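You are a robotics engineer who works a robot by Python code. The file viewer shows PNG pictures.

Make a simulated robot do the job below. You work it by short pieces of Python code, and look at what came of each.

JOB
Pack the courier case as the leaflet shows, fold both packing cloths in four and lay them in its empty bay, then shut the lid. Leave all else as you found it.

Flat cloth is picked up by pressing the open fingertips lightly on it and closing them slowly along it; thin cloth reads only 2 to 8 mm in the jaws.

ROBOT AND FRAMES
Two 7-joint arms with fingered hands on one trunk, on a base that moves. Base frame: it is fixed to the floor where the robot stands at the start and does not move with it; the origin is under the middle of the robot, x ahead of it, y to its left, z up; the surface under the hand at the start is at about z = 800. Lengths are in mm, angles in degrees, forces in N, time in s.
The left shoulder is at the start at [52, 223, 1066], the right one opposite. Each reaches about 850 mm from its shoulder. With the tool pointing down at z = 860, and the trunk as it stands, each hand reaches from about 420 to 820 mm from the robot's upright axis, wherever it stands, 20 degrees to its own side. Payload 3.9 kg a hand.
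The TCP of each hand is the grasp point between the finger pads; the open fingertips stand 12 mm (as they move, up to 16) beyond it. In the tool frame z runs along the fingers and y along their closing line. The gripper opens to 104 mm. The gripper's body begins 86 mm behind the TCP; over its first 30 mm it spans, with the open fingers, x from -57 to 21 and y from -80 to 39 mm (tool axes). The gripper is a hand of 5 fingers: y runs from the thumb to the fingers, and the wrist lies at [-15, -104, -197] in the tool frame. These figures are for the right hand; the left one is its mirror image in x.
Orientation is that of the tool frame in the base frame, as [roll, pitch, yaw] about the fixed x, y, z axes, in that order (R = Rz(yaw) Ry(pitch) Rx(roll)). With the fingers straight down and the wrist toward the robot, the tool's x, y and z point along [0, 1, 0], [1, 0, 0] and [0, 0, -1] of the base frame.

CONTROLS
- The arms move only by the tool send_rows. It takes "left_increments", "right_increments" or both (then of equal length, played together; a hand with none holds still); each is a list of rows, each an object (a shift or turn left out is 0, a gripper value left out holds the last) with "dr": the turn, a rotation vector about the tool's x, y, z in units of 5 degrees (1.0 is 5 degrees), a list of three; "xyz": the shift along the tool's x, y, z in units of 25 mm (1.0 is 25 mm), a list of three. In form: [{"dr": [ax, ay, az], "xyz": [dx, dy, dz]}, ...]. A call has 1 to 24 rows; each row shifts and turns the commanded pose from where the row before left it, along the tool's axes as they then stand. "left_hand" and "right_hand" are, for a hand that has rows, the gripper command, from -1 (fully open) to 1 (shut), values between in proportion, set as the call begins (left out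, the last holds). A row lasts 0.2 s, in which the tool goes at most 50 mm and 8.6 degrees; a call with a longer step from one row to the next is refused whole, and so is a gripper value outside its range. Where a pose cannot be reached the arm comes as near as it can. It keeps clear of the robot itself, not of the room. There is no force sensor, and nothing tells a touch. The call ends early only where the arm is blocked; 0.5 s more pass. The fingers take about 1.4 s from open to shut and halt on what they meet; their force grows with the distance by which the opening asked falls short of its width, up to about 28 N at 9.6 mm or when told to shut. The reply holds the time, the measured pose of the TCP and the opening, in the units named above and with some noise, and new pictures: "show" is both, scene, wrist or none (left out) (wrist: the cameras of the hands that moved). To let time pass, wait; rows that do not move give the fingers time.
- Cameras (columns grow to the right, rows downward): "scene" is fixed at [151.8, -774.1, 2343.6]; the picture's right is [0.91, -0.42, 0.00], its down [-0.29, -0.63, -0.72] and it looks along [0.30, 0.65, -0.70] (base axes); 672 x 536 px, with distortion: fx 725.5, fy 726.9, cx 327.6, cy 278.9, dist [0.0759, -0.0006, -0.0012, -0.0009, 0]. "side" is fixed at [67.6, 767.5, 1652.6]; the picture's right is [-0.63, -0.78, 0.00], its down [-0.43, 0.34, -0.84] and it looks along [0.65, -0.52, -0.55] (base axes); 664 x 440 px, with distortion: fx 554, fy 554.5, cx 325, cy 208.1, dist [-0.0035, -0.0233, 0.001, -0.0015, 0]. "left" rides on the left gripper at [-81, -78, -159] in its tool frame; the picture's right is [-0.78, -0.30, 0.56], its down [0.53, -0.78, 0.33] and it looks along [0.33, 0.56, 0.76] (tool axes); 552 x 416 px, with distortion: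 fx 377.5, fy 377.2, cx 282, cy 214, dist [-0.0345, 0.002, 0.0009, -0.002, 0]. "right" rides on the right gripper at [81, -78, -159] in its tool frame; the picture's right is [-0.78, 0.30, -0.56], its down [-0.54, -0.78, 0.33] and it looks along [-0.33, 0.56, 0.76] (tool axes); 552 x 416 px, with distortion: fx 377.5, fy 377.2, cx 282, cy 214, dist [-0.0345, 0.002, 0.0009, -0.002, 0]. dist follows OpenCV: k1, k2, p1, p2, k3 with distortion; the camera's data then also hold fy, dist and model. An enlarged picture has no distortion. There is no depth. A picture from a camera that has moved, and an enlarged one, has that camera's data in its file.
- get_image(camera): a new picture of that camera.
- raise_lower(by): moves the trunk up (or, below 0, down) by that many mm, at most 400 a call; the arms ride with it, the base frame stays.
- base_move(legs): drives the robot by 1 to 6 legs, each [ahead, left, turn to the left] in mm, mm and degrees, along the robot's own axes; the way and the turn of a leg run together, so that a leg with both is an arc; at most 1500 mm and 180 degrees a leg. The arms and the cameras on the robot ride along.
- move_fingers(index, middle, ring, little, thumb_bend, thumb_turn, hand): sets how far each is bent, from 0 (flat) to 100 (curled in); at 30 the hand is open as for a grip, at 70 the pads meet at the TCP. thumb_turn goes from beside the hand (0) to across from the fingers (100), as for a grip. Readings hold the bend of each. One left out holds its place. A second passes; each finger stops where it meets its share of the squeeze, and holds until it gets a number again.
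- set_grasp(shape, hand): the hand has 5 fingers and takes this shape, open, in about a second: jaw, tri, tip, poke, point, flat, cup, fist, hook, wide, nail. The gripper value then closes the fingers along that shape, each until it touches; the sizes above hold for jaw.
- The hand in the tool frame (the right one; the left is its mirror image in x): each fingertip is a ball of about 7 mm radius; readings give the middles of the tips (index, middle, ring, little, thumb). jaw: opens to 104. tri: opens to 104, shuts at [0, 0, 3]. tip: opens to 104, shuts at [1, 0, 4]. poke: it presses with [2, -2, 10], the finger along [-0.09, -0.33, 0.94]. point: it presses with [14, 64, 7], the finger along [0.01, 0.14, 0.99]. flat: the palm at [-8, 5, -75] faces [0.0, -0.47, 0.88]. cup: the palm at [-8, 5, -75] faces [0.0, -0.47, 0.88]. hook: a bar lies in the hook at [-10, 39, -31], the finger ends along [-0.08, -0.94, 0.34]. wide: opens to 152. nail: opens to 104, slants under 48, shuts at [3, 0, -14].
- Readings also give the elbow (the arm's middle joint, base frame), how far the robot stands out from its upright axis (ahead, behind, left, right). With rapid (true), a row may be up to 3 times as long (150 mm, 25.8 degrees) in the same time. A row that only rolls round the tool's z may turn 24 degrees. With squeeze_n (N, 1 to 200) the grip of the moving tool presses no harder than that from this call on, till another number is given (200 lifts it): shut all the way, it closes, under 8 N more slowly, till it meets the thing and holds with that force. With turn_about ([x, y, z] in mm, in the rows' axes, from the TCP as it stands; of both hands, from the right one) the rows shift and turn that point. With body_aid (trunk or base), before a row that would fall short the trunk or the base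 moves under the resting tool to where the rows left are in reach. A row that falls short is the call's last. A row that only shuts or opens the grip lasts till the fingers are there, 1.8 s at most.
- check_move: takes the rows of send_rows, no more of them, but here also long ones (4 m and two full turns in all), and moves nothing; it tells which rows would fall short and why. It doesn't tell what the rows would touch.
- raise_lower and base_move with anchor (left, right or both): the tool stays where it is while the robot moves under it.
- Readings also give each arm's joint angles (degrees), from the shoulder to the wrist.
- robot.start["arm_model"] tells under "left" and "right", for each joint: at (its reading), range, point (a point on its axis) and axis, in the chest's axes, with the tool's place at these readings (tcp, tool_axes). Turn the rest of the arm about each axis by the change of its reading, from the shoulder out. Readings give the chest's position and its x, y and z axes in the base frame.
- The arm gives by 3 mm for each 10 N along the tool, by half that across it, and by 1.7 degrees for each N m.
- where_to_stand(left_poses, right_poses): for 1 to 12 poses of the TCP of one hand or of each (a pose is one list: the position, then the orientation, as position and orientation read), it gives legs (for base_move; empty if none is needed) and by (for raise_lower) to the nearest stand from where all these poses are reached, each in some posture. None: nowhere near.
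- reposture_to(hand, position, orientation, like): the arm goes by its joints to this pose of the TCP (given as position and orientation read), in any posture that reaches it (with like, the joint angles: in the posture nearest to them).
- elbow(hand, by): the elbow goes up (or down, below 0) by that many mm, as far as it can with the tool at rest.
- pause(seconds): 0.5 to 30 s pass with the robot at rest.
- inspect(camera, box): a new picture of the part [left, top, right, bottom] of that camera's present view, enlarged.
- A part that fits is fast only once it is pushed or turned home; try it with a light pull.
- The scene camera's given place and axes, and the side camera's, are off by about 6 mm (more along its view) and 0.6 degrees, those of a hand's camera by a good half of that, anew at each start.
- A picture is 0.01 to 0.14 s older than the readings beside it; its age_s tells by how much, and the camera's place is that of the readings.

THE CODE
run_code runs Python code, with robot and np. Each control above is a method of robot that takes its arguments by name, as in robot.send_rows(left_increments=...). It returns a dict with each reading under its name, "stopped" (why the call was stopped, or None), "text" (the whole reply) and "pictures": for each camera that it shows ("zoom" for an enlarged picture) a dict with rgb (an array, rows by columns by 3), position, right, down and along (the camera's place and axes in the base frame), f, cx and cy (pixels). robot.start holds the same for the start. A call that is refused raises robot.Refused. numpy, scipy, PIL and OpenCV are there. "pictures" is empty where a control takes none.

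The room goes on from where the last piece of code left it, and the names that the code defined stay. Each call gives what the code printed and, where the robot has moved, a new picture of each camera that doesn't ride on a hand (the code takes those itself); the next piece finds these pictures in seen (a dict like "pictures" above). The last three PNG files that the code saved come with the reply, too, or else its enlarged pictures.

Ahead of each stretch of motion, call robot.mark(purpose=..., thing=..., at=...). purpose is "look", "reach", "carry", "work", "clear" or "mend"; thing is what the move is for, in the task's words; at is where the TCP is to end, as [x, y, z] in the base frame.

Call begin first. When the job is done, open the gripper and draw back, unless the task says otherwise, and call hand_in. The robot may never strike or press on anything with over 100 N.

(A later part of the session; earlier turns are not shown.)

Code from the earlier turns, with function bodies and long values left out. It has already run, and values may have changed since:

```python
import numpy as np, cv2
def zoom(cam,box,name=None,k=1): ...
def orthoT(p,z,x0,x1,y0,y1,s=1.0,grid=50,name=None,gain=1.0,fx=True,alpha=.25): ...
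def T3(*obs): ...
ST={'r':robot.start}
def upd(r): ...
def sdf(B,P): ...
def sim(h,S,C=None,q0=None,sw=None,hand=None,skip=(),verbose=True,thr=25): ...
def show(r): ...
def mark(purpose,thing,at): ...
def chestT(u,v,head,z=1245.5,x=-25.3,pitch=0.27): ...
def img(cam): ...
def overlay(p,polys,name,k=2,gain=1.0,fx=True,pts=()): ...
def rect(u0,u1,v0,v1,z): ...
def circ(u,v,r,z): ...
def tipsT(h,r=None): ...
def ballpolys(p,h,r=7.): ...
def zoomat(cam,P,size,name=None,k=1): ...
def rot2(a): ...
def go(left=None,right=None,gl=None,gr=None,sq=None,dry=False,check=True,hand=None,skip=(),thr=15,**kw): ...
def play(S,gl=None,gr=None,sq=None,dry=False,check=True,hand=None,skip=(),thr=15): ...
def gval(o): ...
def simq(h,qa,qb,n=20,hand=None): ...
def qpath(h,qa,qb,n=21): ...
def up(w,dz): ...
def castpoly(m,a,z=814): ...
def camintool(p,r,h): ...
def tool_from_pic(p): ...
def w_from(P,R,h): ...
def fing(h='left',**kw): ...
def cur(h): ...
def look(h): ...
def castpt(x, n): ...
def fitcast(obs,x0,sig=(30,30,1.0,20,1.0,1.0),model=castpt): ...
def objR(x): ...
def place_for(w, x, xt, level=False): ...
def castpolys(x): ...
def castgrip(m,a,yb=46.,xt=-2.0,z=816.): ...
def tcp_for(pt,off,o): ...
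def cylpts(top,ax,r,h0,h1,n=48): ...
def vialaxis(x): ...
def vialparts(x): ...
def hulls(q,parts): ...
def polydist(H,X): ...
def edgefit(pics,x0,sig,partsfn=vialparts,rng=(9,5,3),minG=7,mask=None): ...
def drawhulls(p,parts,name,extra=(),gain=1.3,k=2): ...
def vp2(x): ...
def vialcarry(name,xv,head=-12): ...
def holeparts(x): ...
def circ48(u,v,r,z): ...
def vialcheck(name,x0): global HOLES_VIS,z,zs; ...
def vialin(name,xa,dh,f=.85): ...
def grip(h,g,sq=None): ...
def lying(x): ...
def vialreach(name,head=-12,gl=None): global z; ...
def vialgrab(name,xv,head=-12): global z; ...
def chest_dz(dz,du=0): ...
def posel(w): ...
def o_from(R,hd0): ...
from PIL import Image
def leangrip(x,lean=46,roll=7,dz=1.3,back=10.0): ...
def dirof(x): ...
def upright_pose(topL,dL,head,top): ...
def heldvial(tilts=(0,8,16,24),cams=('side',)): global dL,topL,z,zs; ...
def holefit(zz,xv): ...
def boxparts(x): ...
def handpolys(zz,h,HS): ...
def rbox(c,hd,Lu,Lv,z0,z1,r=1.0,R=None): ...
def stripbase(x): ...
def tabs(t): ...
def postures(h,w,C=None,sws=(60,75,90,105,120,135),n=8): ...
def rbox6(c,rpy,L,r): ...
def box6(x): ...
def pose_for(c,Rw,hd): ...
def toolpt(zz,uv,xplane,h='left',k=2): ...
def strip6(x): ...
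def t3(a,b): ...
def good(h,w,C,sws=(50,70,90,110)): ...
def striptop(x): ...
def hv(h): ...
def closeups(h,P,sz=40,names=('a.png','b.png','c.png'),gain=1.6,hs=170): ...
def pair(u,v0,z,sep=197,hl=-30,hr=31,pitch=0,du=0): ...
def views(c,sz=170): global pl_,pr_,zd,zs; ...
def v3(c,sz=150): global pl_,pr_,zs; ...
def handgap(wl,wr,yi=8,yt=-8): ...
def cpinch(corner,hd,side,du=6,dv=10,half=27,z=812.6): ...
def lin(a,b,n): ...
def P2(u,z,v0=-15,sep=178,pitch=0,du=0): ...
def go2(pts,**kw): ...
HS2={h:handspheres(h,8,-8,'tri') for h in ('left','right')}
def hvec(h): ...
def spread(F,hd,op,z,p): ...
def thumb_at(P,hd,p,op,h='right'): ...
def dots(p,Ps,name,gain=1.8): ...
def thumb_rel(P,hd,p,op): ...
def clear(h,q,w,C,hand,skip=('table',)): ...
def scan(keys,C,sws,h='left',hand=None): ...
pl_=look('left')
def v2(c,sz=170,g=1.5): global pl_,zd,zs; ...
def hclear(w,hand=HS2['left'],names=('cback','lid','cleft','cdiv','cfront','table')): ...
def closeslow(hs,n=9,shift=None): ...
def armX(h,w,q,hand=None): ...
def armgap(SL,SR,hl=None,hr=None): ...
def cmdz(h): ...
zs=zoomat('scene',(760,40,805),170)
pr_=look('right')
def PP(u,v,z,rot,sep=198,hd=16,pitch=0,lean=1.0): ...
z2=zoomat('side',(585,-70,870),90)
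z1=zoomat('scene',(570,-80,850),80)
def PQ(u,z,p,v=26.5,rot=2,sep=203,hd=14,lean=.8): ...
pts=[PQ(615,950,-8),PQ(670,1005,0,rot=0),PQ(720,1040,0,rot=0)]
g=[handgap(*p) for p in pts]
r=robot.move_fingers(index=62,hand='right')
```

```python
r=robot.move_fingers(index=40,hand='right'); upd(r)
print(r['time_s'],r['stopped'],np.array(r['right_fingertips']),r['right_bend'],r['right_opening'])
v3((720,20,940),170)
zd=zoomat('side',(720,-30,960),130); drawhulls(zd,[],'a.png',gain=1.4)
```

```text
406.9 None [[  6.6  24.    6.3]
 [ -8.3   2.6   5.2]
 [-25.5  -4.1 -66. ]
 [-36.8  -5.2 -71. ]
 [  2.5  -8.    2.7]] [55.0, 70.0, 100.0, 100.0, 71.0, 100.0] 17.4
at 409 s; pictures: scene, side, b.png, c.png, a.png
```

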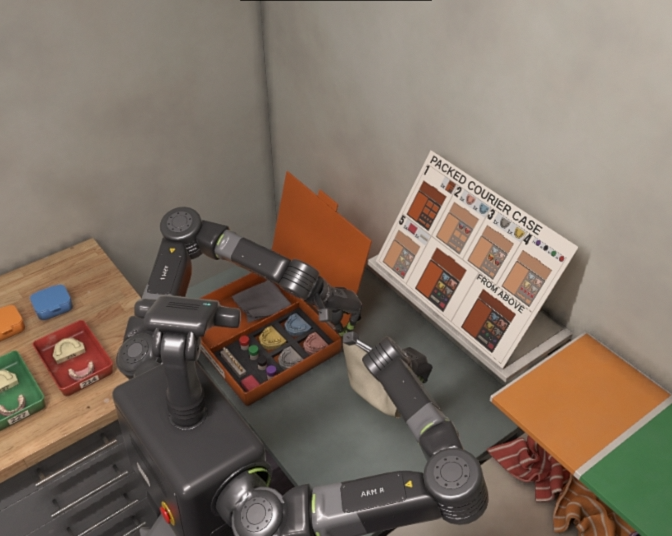

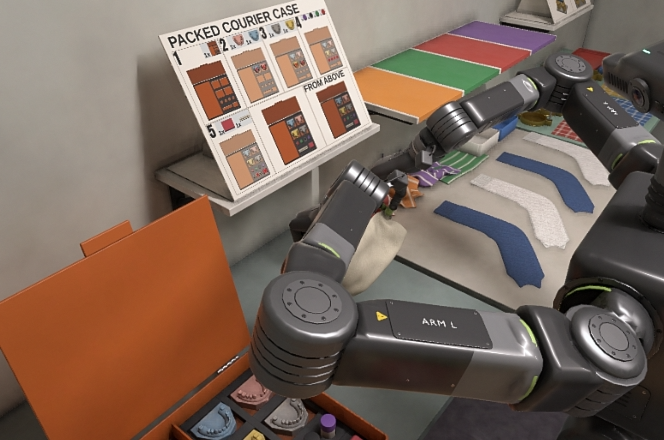

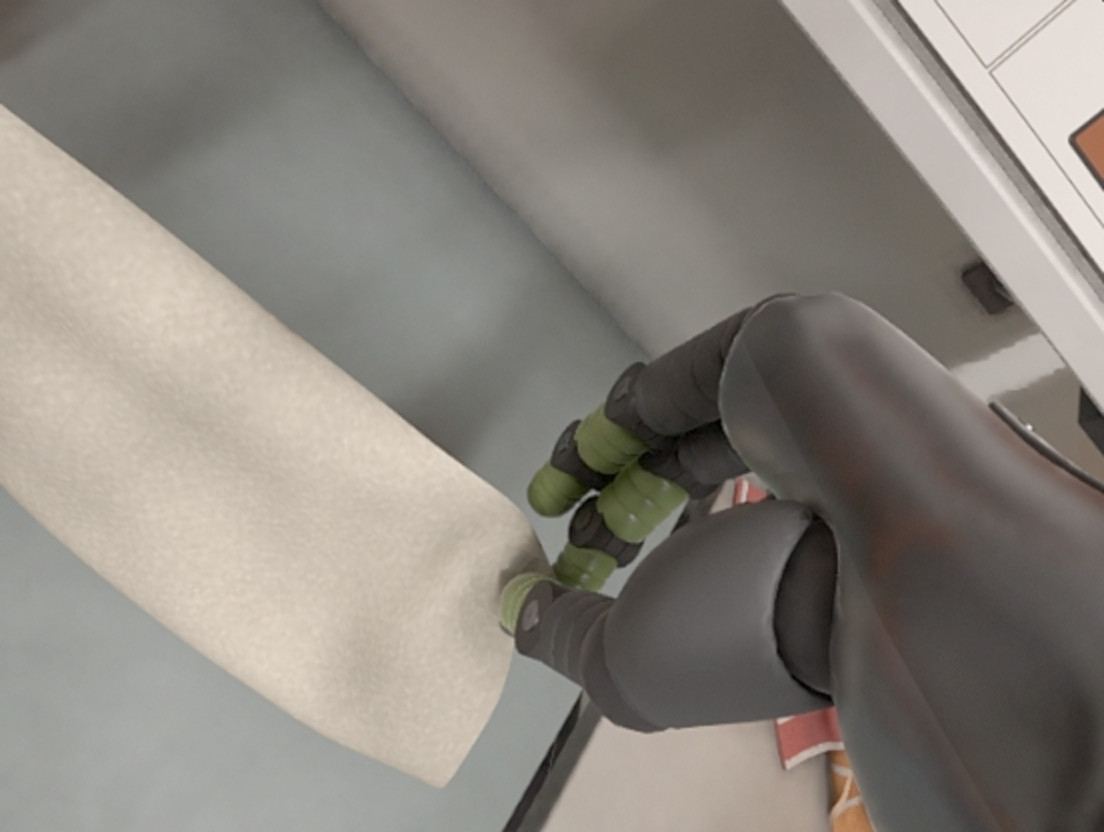

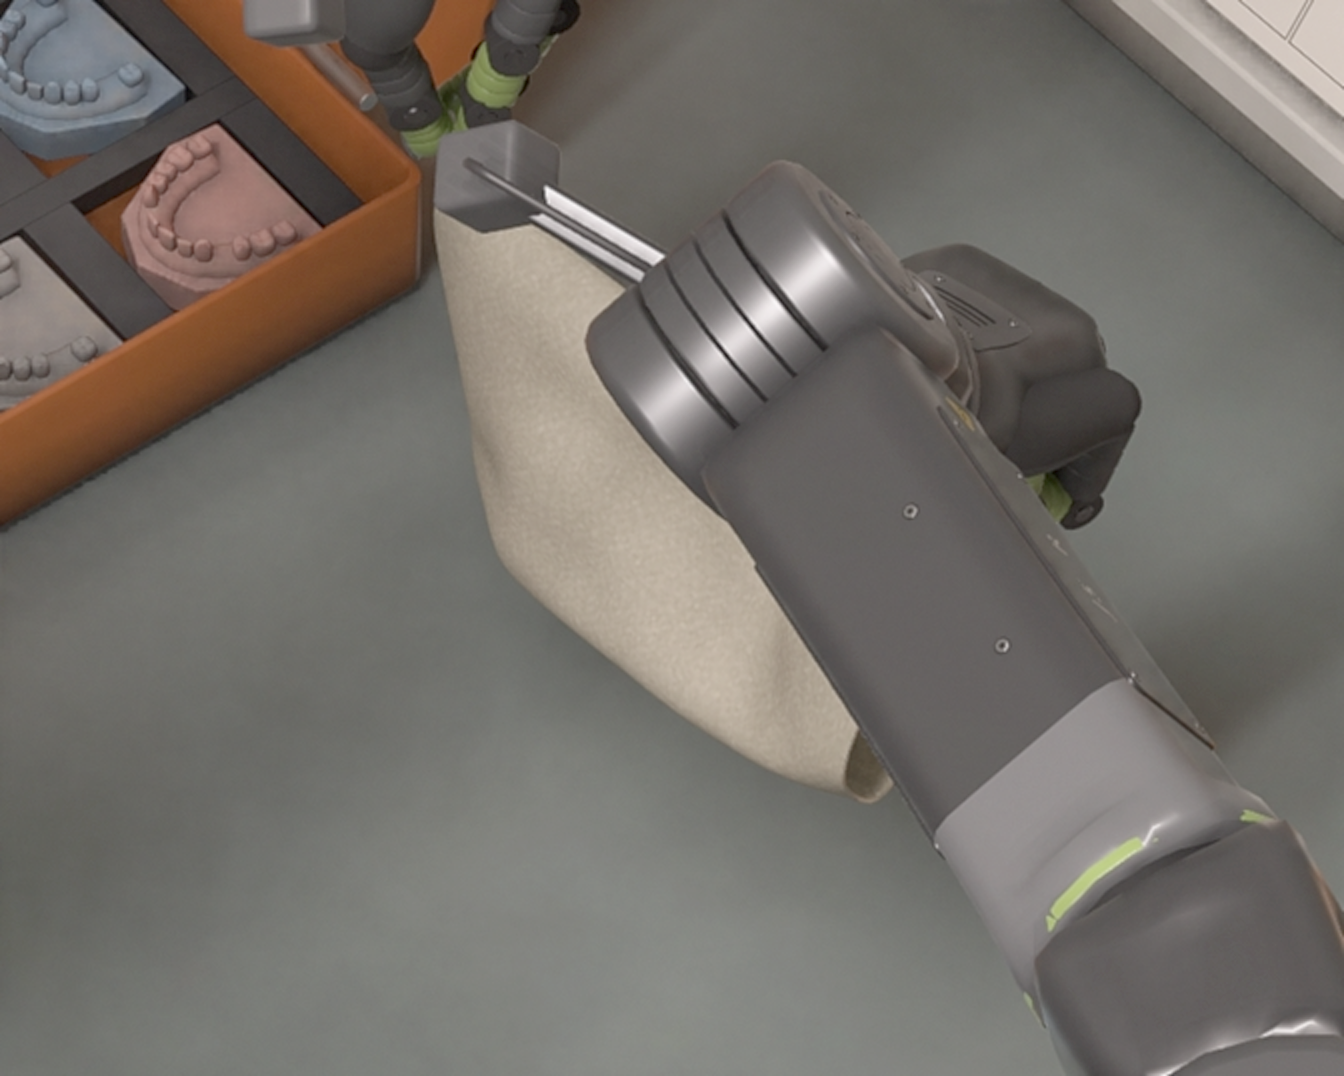

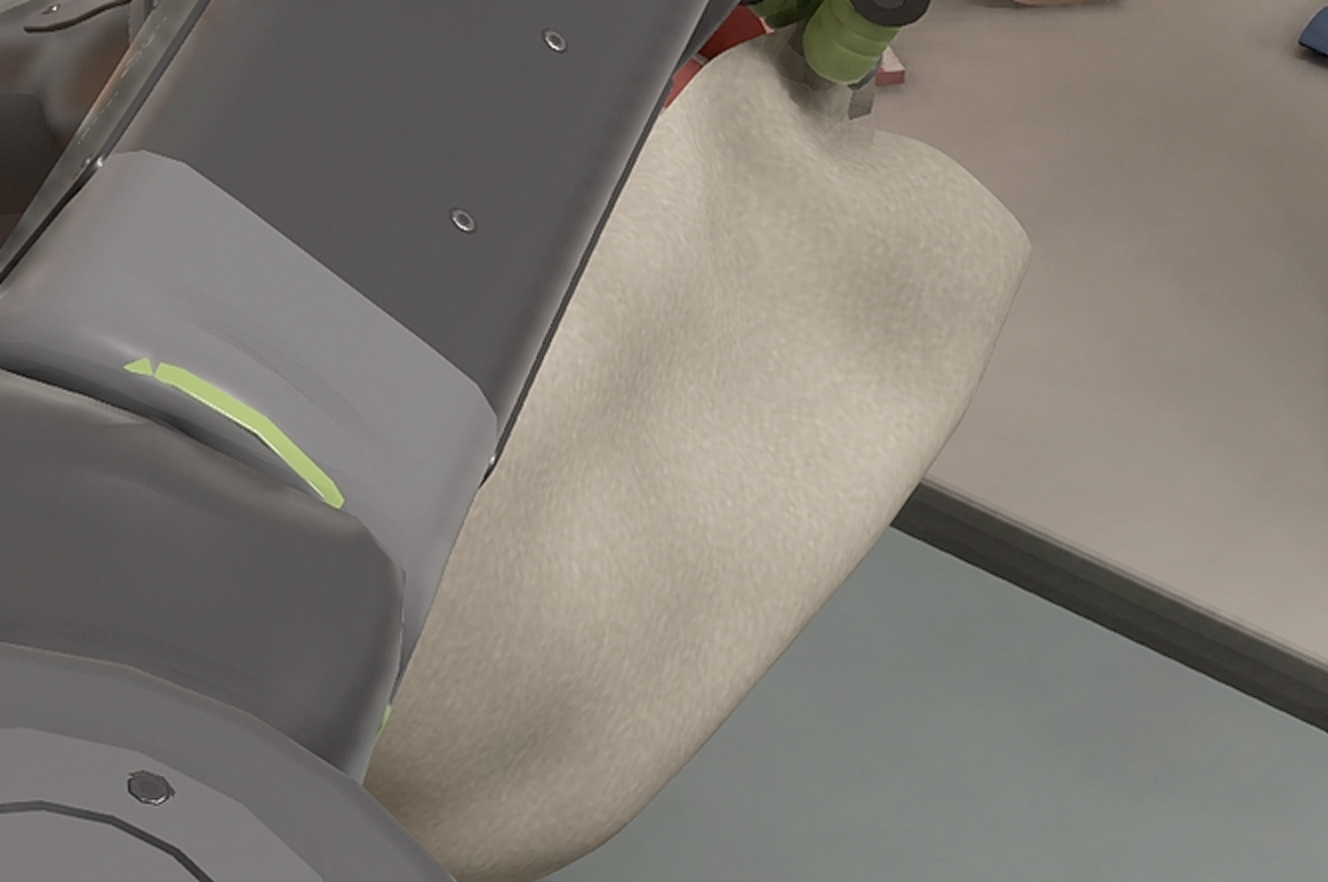

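```python
l=cur('left'); r_=cur('right'); print(l,r_)
def swing(hdR=5,leanR=40,leanL=10,ang=76,mid=(700,40,1035),d1=197,hdL=-14,n=12,du=0):
    m0=(l[:3]+r_[:3])/2; d0=np.linalg.norm(l[:3]-r_[:3]); SL=[];SR=[]
    for i in range(n+1):
        s=i/n; s=s*s*(3-2*s)*.6+s*.4; a=np.radians(ang*s); m=m0+(np.array(mid)-m0)*s; d=(d0+(d1-d0)*s)/2; e=np.array([du*s/d1,np.cos(a),np.sin(a)])
        SL.append(np.r_[m+d*e,l[3:]+(np.array([hdL,0,leanL])-l[3:])*s]); SR.append(np.r_[m-d*e,r_[3:]+(np.array([hdR,0,leanR])-r_[3:])*min(1,s*1.15)])
    SL[0]=l;SR[0]=r_
    return np.array(SL),np.array(SR)
for kw in [dict(),dict(leanR=50,hdR=0),dict(leanR=50,hdR=-10,leanL=0),dict(leanR=45,hdR=10,leanL=20)]:
    SL,SR=swing(**kw); print(kw,armgap(SL,SR),armgap(SL[-1:],SR[-1:]))
    QL=sim('left',SL,hand=HS2['left'],thr=40); QR=sim('right',SR,hand=HS2['right'],thr=40,skip=('beige_cloth',)); print(np.round(QR[::3]).astype(int)[:,4:].tolist())
```

```text
[ 718.3  127.4 1039.6  -14.     0.4   -0.7] [ 721.3  -75.8 1038.8   14.1    0.2    0.8]
{} (29.2, 0, 'cam', 'cam') (84.3, 0, 'thumb', 'cam')
left n=12 margin(26, 'j4', 0) fails[] q_end [117  31 -89 111  77 -88  63] {}
right n=12 margin(26, 'j4', 6) fails[] q_end [  94   37 -110  117   33  -37  121] {}
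[[70, -68, 71], [67, -60, 78], [58, -47, 91], [40, -37, 112], [33, -37, 121]]
{'leanR': 50, 'hdR': 0} (29.2, 0, 'cam', 'cam') (109.8, 0, 'thumb', 'cam')
left n=12 margin(26, 'j4', 0) fails[] q_end [117  31 -89 111  77 -88  63] {}
right n=12 margin(25, 'j4', 6) fails[] q_end [  91   39 -112  118   15  -35  142] {}
[[70, -68, 71], [67, -58, 79], [54, -43, 98], [25, -33, 131], [15, -35, 142]]
{'leanR': 50, 'hdR': -10, 'leanL': 0} (29.2, 0, 'cam', 'cam') (104.9, 0, 'thumb', 'cam')
left n=12 margin(26, 'j4', 0) fails[] q_end [118  36 -92 112  82 -78  65] {}
right n=12 margin(20, 'j7', 11) fails[] q_end [  91   36 -112  122   11  -50  152] {}
[[70, -68, 71], [66, -60, 82], [49, -49, 107], [19, -46, 143], [11, -50, 152]]
{'leanR': 45, 'hdR': 10, 'leanL': 20} (29.2, 0, 'cam', 'cam') (93.3, 0, 'cam', 'cam')
left n=12 margin(17, 'j6', 12) fails[] q_end [114  25 -87 110  72 -98  61] {}
right n=12 margin(28, 'j4', 3) fails[] q_end [  93   39 -110  114   35  -26  117] {}
[[70, -68, 71], [68, -58, 76], [60, -42, 87], [44, -27, 106], [35, -26, 117]]
at 409 s; pictures: none, as the robot has not moved
```

```python
SL,SR=swing(leanR=48,hdR=5,leanL=10,ang=74,n=14,mid=(700,35,1040))
g=armgap(SL,SR); print(g); assert g[0]>15
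play({'left':SL,'right':SR},dry=True,thr=40,skip=('beige_cloth',))
mark('mend','beige packing cloth: free its caught lower corner',SR[-1])
r=robot.move_fingers(index=71,hand='right'); upd(r); print(np.array(r['right_fingertips'])[[0,1,4]],r['right_bend'])
r=play({'left':SL,'right':SR},gr=1,sq=7)
v3((700,40,960),170)
print(np.array(r['right_fingertips'])[[0,1,4]],r['right_bend'])
zd=zoomat('side',(700,40,960),220); drawhulls(zd,[],'a.png',gain=1.4)
```

```text
(29.2, 0, 'cam', 'cam')
left n=14 margin(26, 'j4', 0) fails[] q_end [117  30 -88 111  77 -89  63] {}
right n=14 margin(26, 'j4', 7) fails[] q_end [  92   41 -111  117   25  -29  129] {}
every row is in reach
left fingertips at the last pose, as now bent (base frame): [[674.0, 198.0, 1129.0], [676.0, 215.0, 1132.0], [670.0, 220.0, 1204.0], [669.0, 231.0, 1211.0], [664.0, 208.0, 1131.0]]
right fingertips at the last pose, as now bent (base frame): [[715.0, 172.0, 947.0], [686.0, 152.0, 938.0], [698.0, 89.0, 972.0], [700.0, 77.0, 967.0], [675.0, 155.0, 946.0]]
[[ 7.8 27.   6. ]
 [-8.3  2.6  5.2]
 [ 2.3 -7.2  3. ]] [53.0, 70.0, 100.0, 100.0, 71.0, 100.0]
t=414.1 rows=14 stopped=None
 left: [ 702.    62.7 1135.4  -14.    -0.3   10.1] err [ 2.   0.6  0.7 -0.  -0.3  0.1] open 0.0 q [125  30 -98 110  82 -81  64] sw 109 elbow [ 514.6  361.7 1330. ]
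 right: [699.4   8.3 946.5   4.7   0.1  47.9] err [-0.6  0.4  1.2 -0.3  0.1 -0.1] open 0.0 q [ 77  44 -92 117  36 -36 109] sw 88 elbow [ 509.9 -442.5 1103.6]
[[  8.2   3.3   4.2]
 [ -9.1   1.4   3.4]
 [  0.8 -10.7   2.3]] [71.0, 71.0, 100.0, 100.0, 68.0, 100.0]
at 416 s; pictures: scene, side, b.png, c.png, a.png
```

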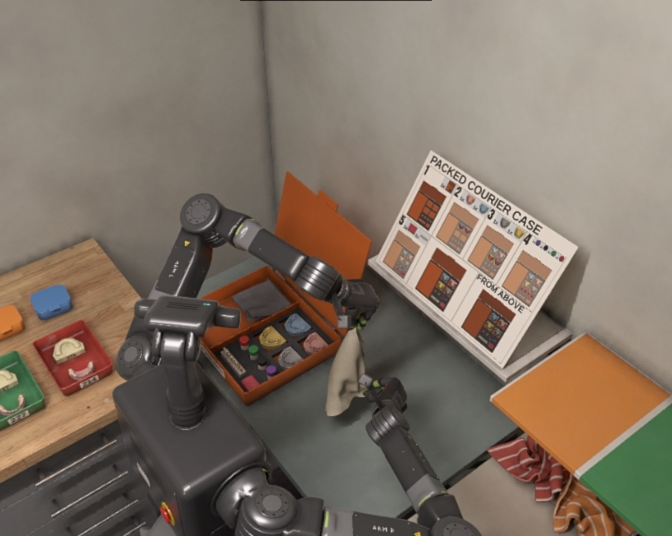

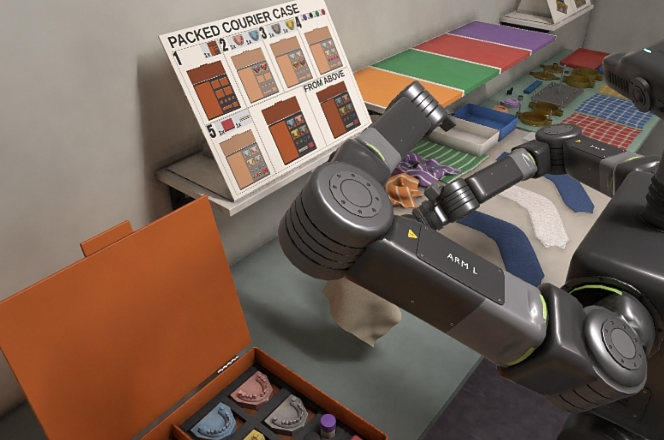

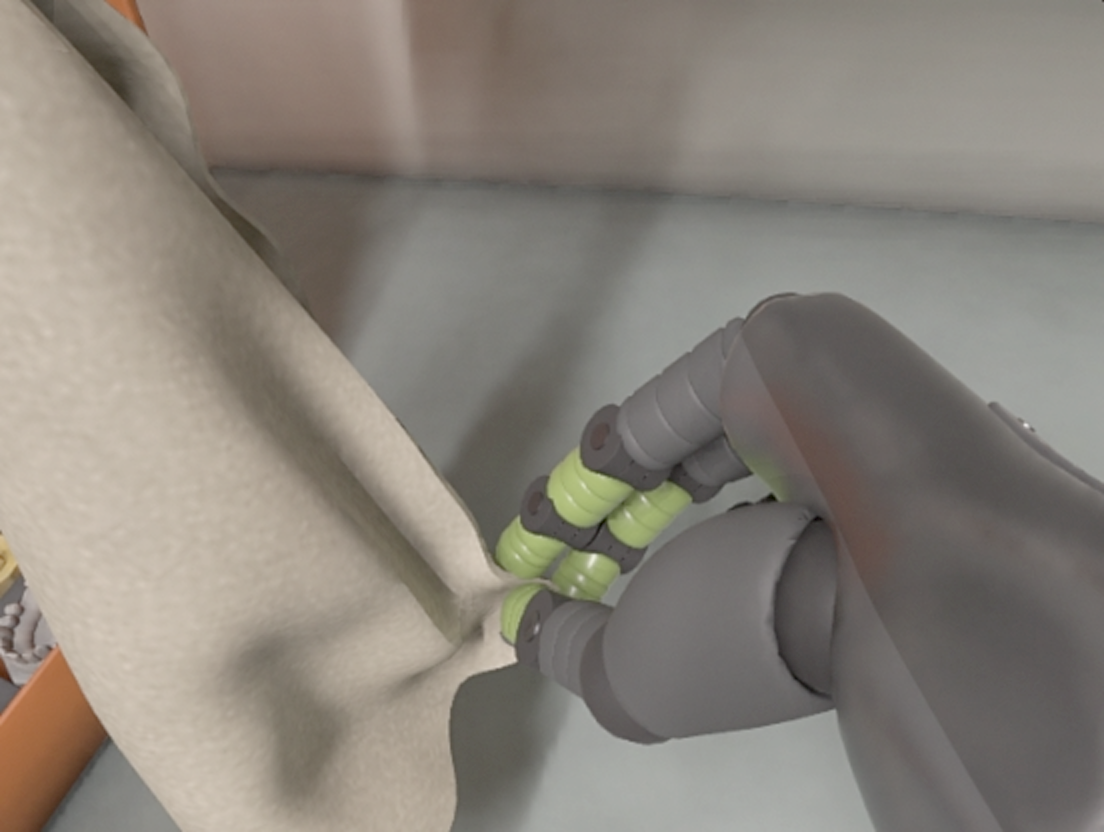

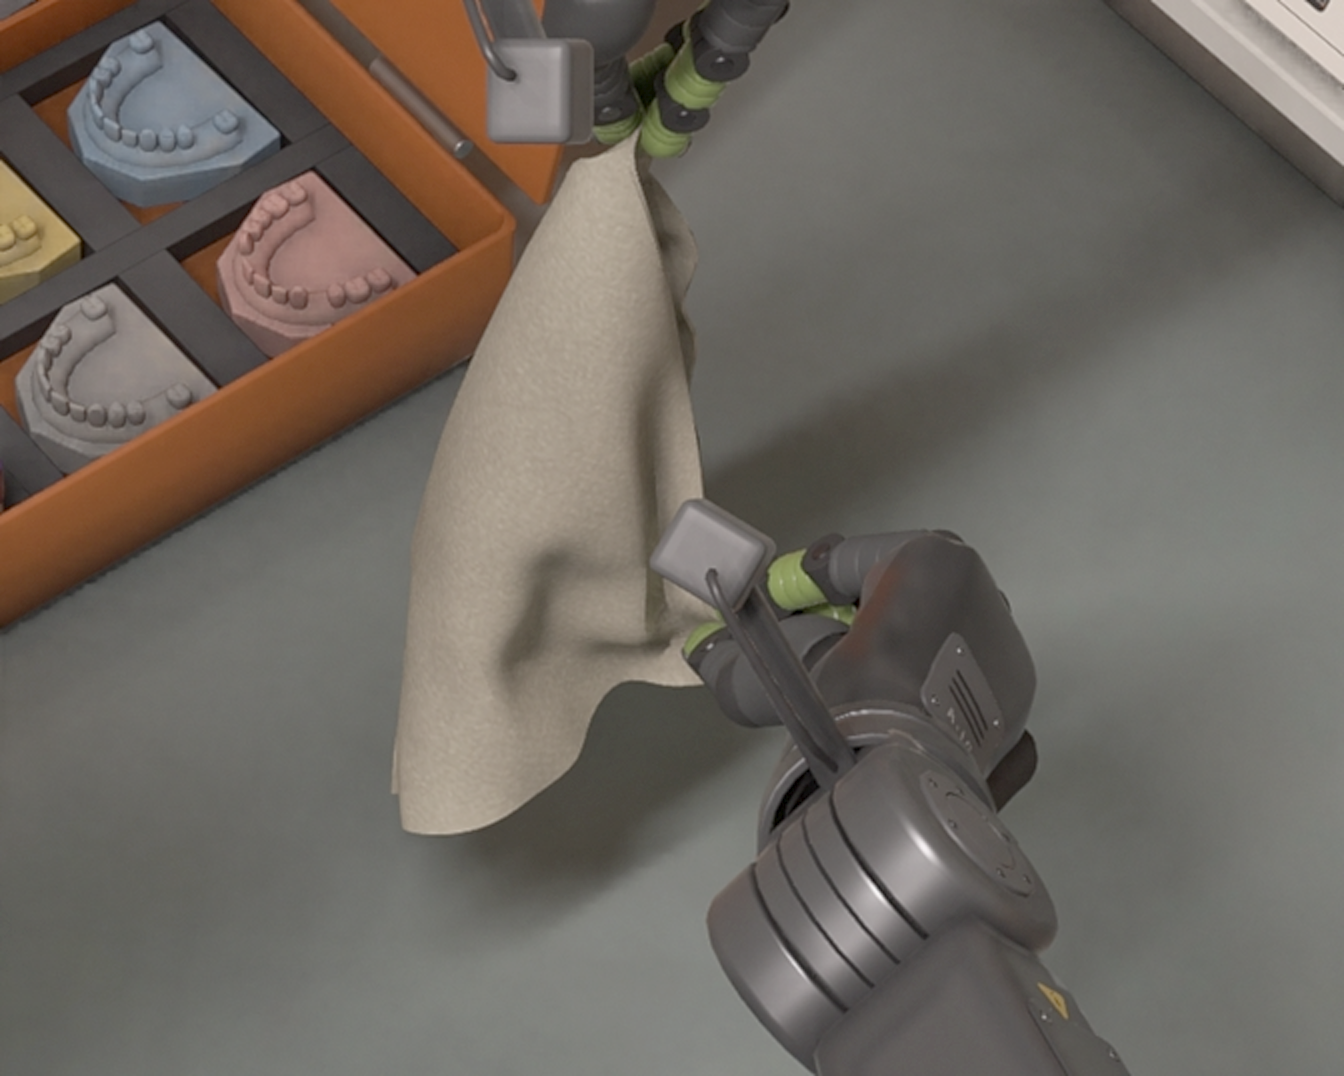

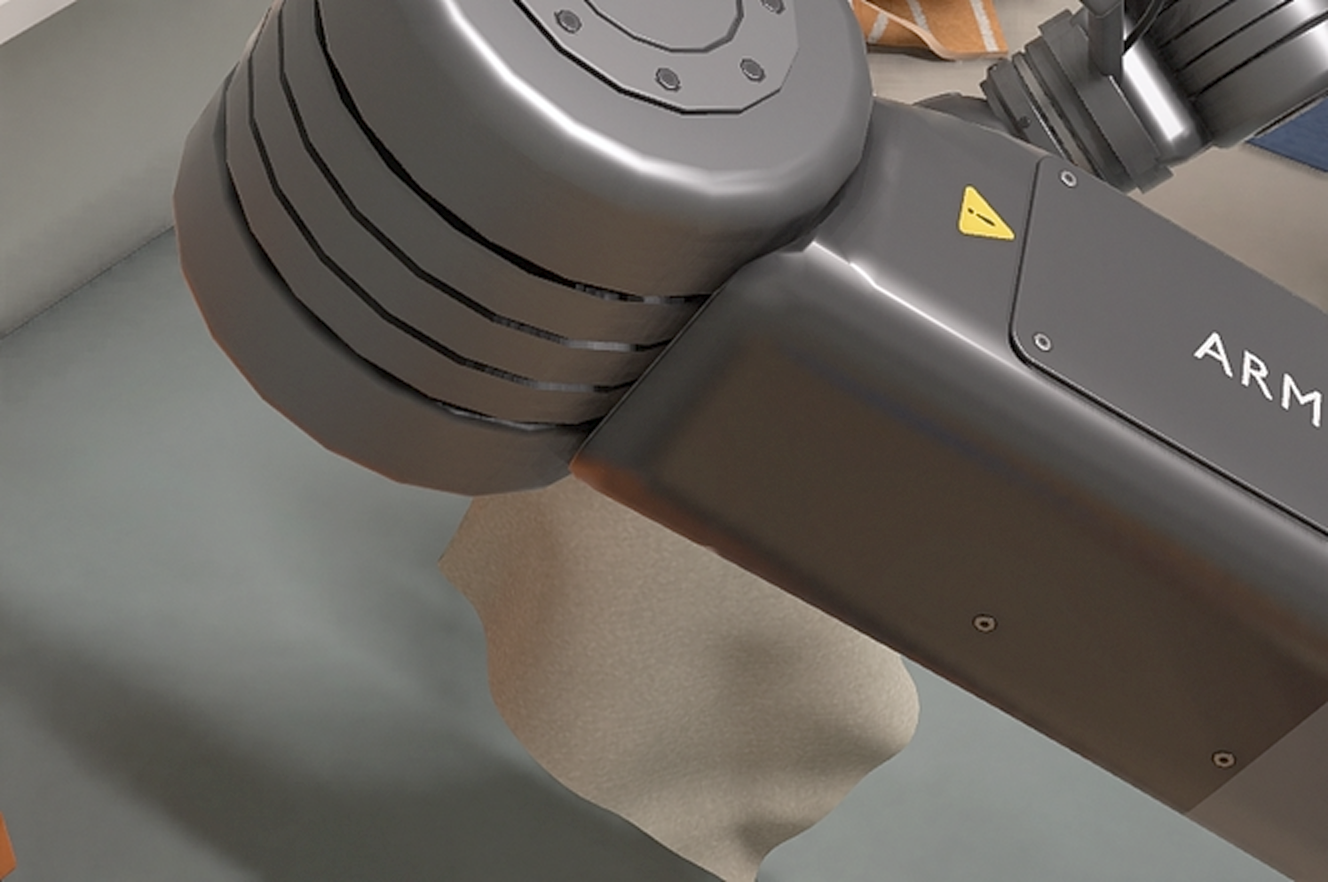

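```python
z2=zoom('side',[310,270,430,360]); drawhulls(z2,[],'a.png',gain=1.5)
z3=zoom('right',[200,240,330,345]); drawhulls(z3,[],'b.png',gain=1.3)
drawhulls(pl_,[],'c.png',gain=1.3)
```

```text
at 416 s; pictures: a.png, b.png, c.png
```

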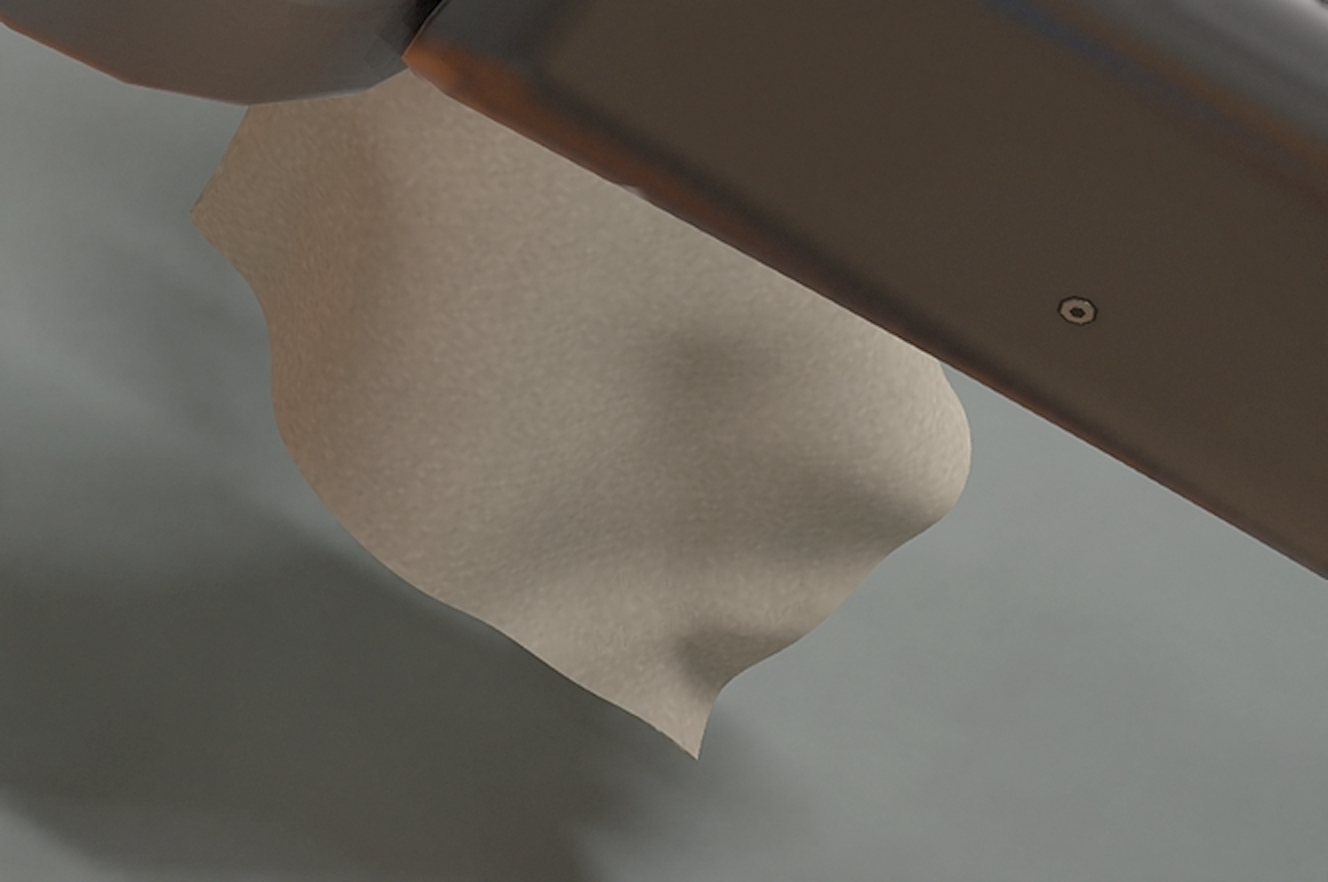

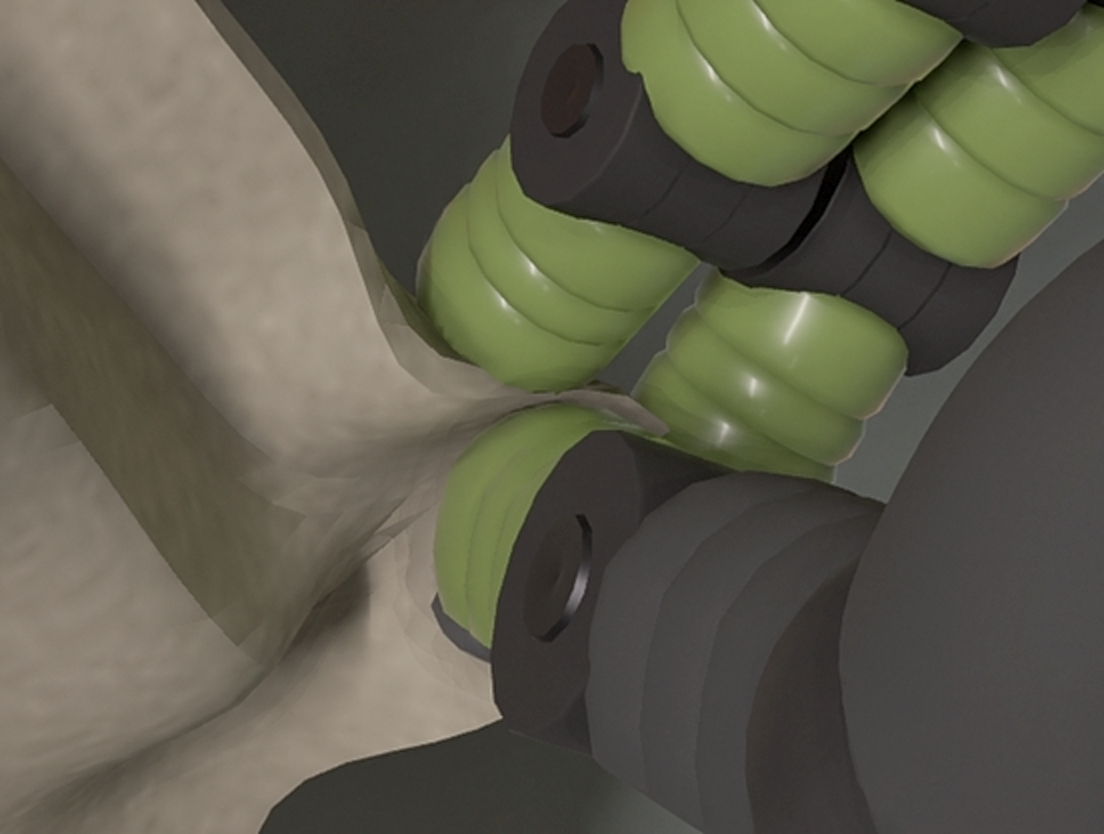

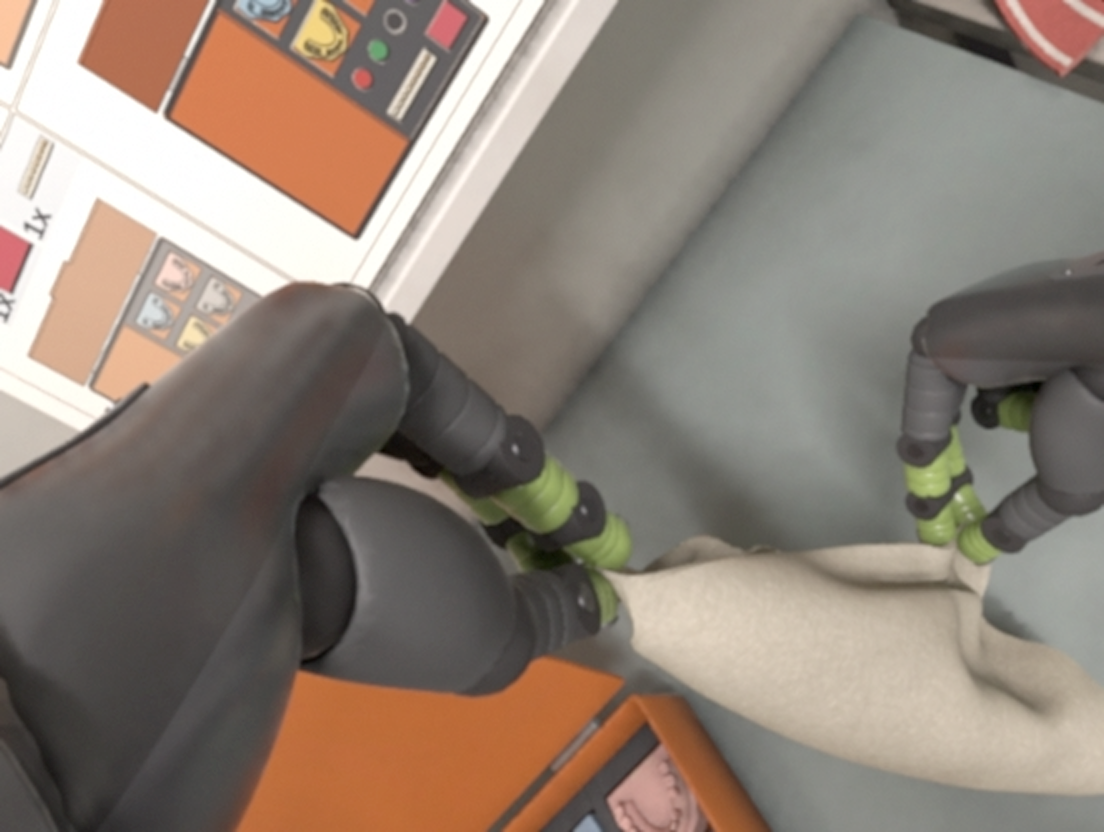

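```python
l=cur('left'); r_=cur('right')
eL,eR=PQ(757,1040,0,v=25,rot=0,sep=200)
n=15; SL=[];SR=[]
m0=(l[:3]+r_[:3])/2; m1=(eL[:3]+eR[:3])/2; dv=l[:3]-r_[:3]; d0=np.linalg.norm(dv); a0=np.arctan2(dv[2],dv[1])
for i in range(n+1):
    s=i/n; s=s*s*(3-2*s)*.6+s*.4; a=a0*(1-s); m=m0+(m1-m0)*s; d=(d0+(200-d0)*s)/2; e=np.array([dv[0]/d0*(1-s),np.cos(a),np.sin(a)]); s2=max(0,(s-.08)/.92)
    SL.append(np.r_[m+d*e,l[3:]+(eL[3:]-l[3:])*s]); SR.append(np.r_[m-d*e,r_[3:]+(eR[3:]-r_[3:])*s2])
SL[0]=l;SR[0]=r_; SL=np.array(SL);SR=np.array(SR)
g=armgap(SL,SR); print(g); assert g[0]>15
play({'left':SL,'right':SR},dry=True,thr=60,skip=('beige_cloth',))
mark('work','beige packing cloth: first fold',eL)
r=play({'left':SL,'right':SR})
v3((750,25,930),170)
```

```text
(25.4, 15, 'cam', 'cam')
left n=15 margin(33, 'j3', 15) fails[] q_end [ 120   42 -114  108   77  -56   59] {'shelf/index': (55.8, 15), 'shelf/palm': (49.0, 15), 'shelf/curled': (53.0, 15)}
right n=15 margin(27, 'j4', 0) fails[] q_end [ 97  34 -84 105  65 -77  60] {'shelf/palm': (49.0, 15), 'shelf/index': (55.8, 15), 'shelf/curled': (53.0, 15)}
every row is in reach
left fingertips at the last pose, as now bent (base frame): [[715.0, 270.0, 1036.0], [718.0, 287.0, 1036.0], [711.0, 305.0, 1106.0], [711.0, 317.0, 1111.0], [705.0, 281.0, 1036.0]]
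right fingertips at the last pose, as now bent (base frame): [[757.0, 94.0, 1037.0], [763.0, 77.0, 1037.0], [766.0, 59.0, 1106.0], [769.0, 48.0, 1110.0], [749.0, 81.0, 1038.0]]
t=420.1 rows=15 stopped=None
 left: [ 756.4  125.3 1040.   -14.1   -0.2   -0.5] err [-0.6  0.3  0.  -0.1 -0.2  0.3] open 0.0 q [ 111   43 -102  108   73  -64   57] sw 100 elbow [ 505.2  428.  1248.2]
 right: [ 758.3  -74.2 1040.    13.9    0.     0.7] err [ 1.3  0.8  0.  -0.1  0.  -0.1] open 0.0 q [ 113   33 -104  105   73  -64   65] sw 105 elbow [ 532.7 -392.  1270.1]
at 420 s; pictures: scene, side, a.png, b.png, c.png
```

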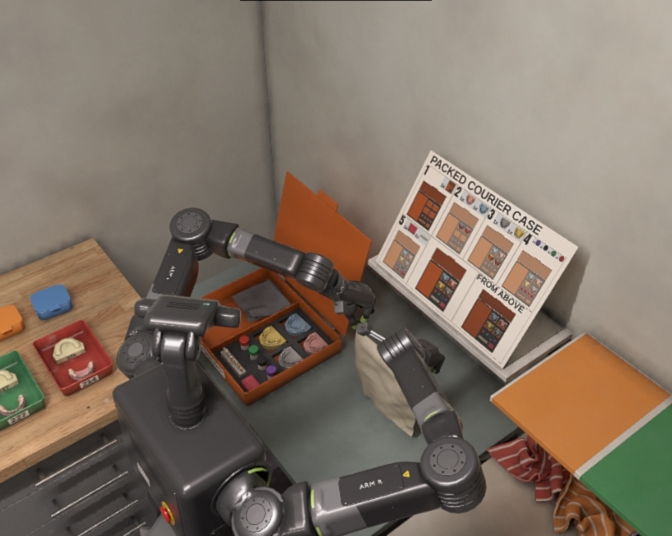

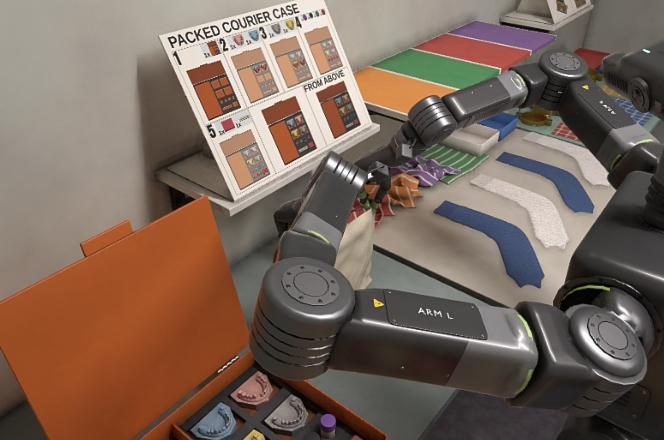

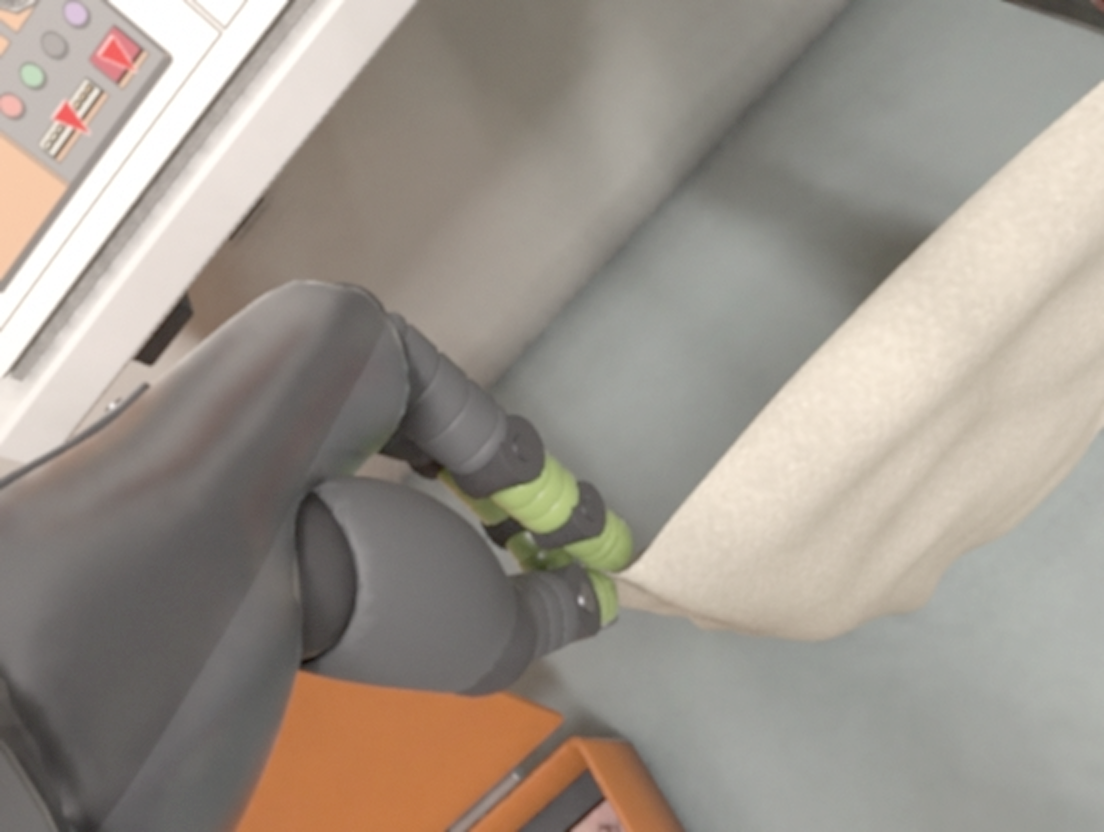

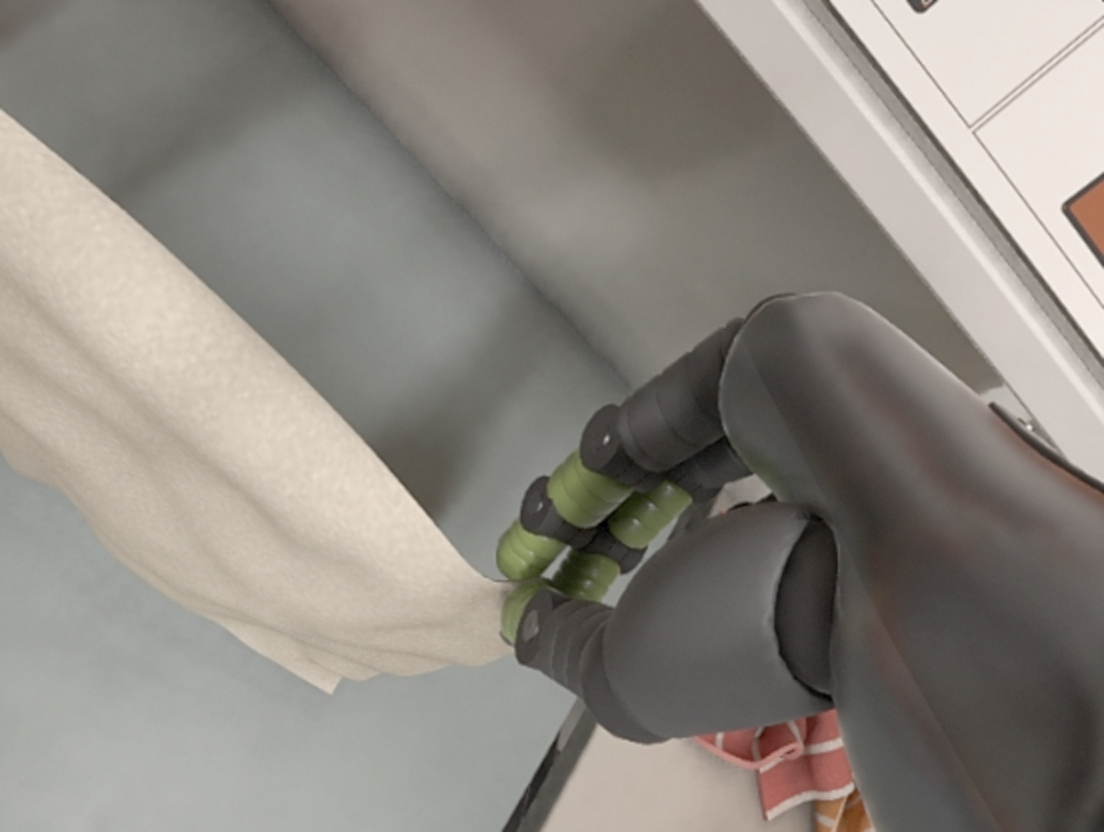

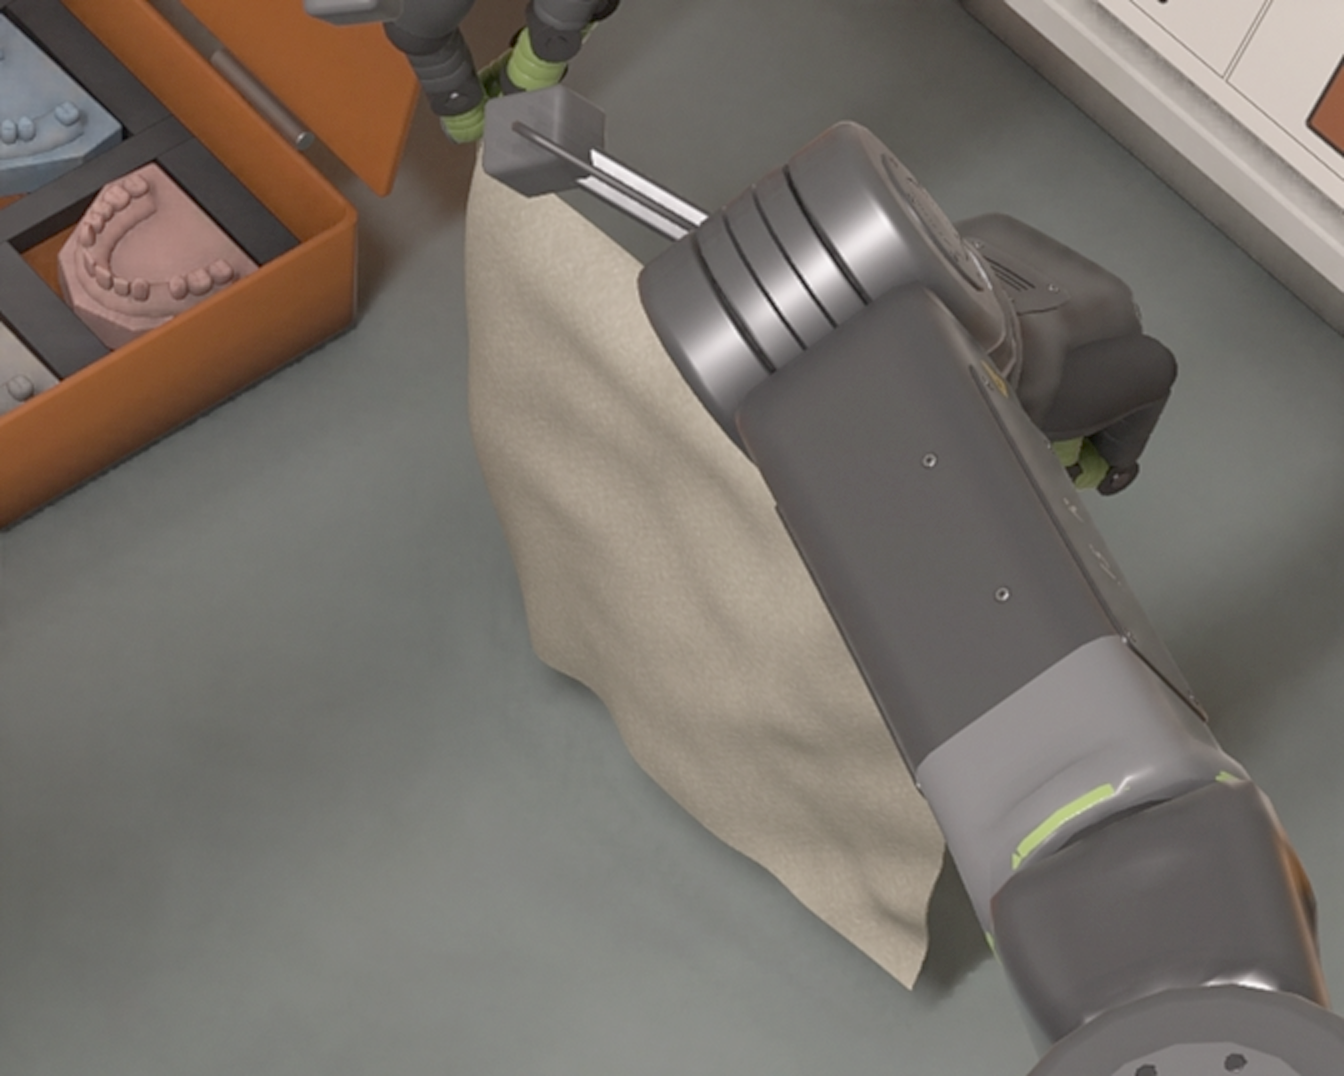

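```python
print(T3((pr_,(333,694),2),(zs,(912,990),2)),T3((pl_,(915,610),2),(zs,(540,658),2)))
def PQ2(u,z,p,hd=None,sep=202,du=0,v=25):
    hd=hd or 14+max(0,-p)*.3
    return PP(u,v,z,-du/sep*57.3,sep,hd=hd,pitch=p,lean=.8+max(0,-p)*.15)
pts=[PQ2(752,1022,0),PQ2(715,1004,0),PQ2(668,978,-4),PQ2(628,945,-10),PQ2(605,915,-16)]
g=[handgap(*p) for p in pts]; print(g); assert min(x[0] for x in g)>15
go2(pts,dry=True,thr=30,skip=('table','beige_cloth'),vmax=20,v0=8,v1=6,acc=5,blend=30)
r=go2(pts,vmax=20,v0=8,v1=6,acc=5,blend=30)
v3((670,25,830),160)
a=orthoT(pl_,802,560,800,-130,200,s=2.4,gain=1.2); b=orthoT(pr_,802,560,800,-130,200,s=2.4,gain=1.2)
Image.fromarray(np.vstack([a,b])).save('a.png')
```

```text
(array([754.7, -92.5, 827.2]), [[-0.5, 0.3], [0.8, -0.3]]) (array([744.4,  79.3, 821.4]), [[-0.2, -0.4], [-0.6, 0.1]])
[(27.4, 'cam', 'cam'), (27.4, 'cam', 'cam'), (29.1, 'cam', 'cam'), (29.9, 'cam', 'cam'), (28.2, 'cam', 'cam')]
left n=12 margin(15, 'j4', 9) fails[] q_end [ 100   50 -107  129   68  -65   66] {}
right n=12 margin(18, 'j4', 9) fails[] q_end [ 103   35 -110  125   69  -65   78] {}
every row is in reach
left fingertips at the last pose, as now bent (base frame): [[565.0, 239.0, 911.0], [569.0, 255.0, 909.0], [584.0, 275.0, 977.0], [586.0, 287.0, 982.0], [557.0, 250.0, 913.0]]
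right fingertips at the last pose, as now bent (base frame): [[605.0, 61.0, 912.0], [613.0, 45.0, 911.0], [636.0, 34.0, 979.0], [641.0, 24.0, 982.0], [599.0, 48.0, 916.0]]
t=423.2 rows=12 stopped=None
 left: [604.8 124.1 913.7 -18.6 -16.   -3.7] err [-0.2 -1.9 -1.3  0.2 -0.  -0.5] open 0.0 q [ 102   49 -109  128   69  -64   67] sw 102 elbow [ 493.1  447.8 1205.3]
 right: [606.  -75.6 915.4  18.7 -15.6   3.6] err [ 1.   0.4  0.4 -0.1  0.4  0.4] open 0.0 q [ 104   36 -110  125   69  -64   78] sw 106 elbow [ 538.1 -407.8 1223.9]
at 424 s; pictures: scene, side, b.png, c.png, a.png
```

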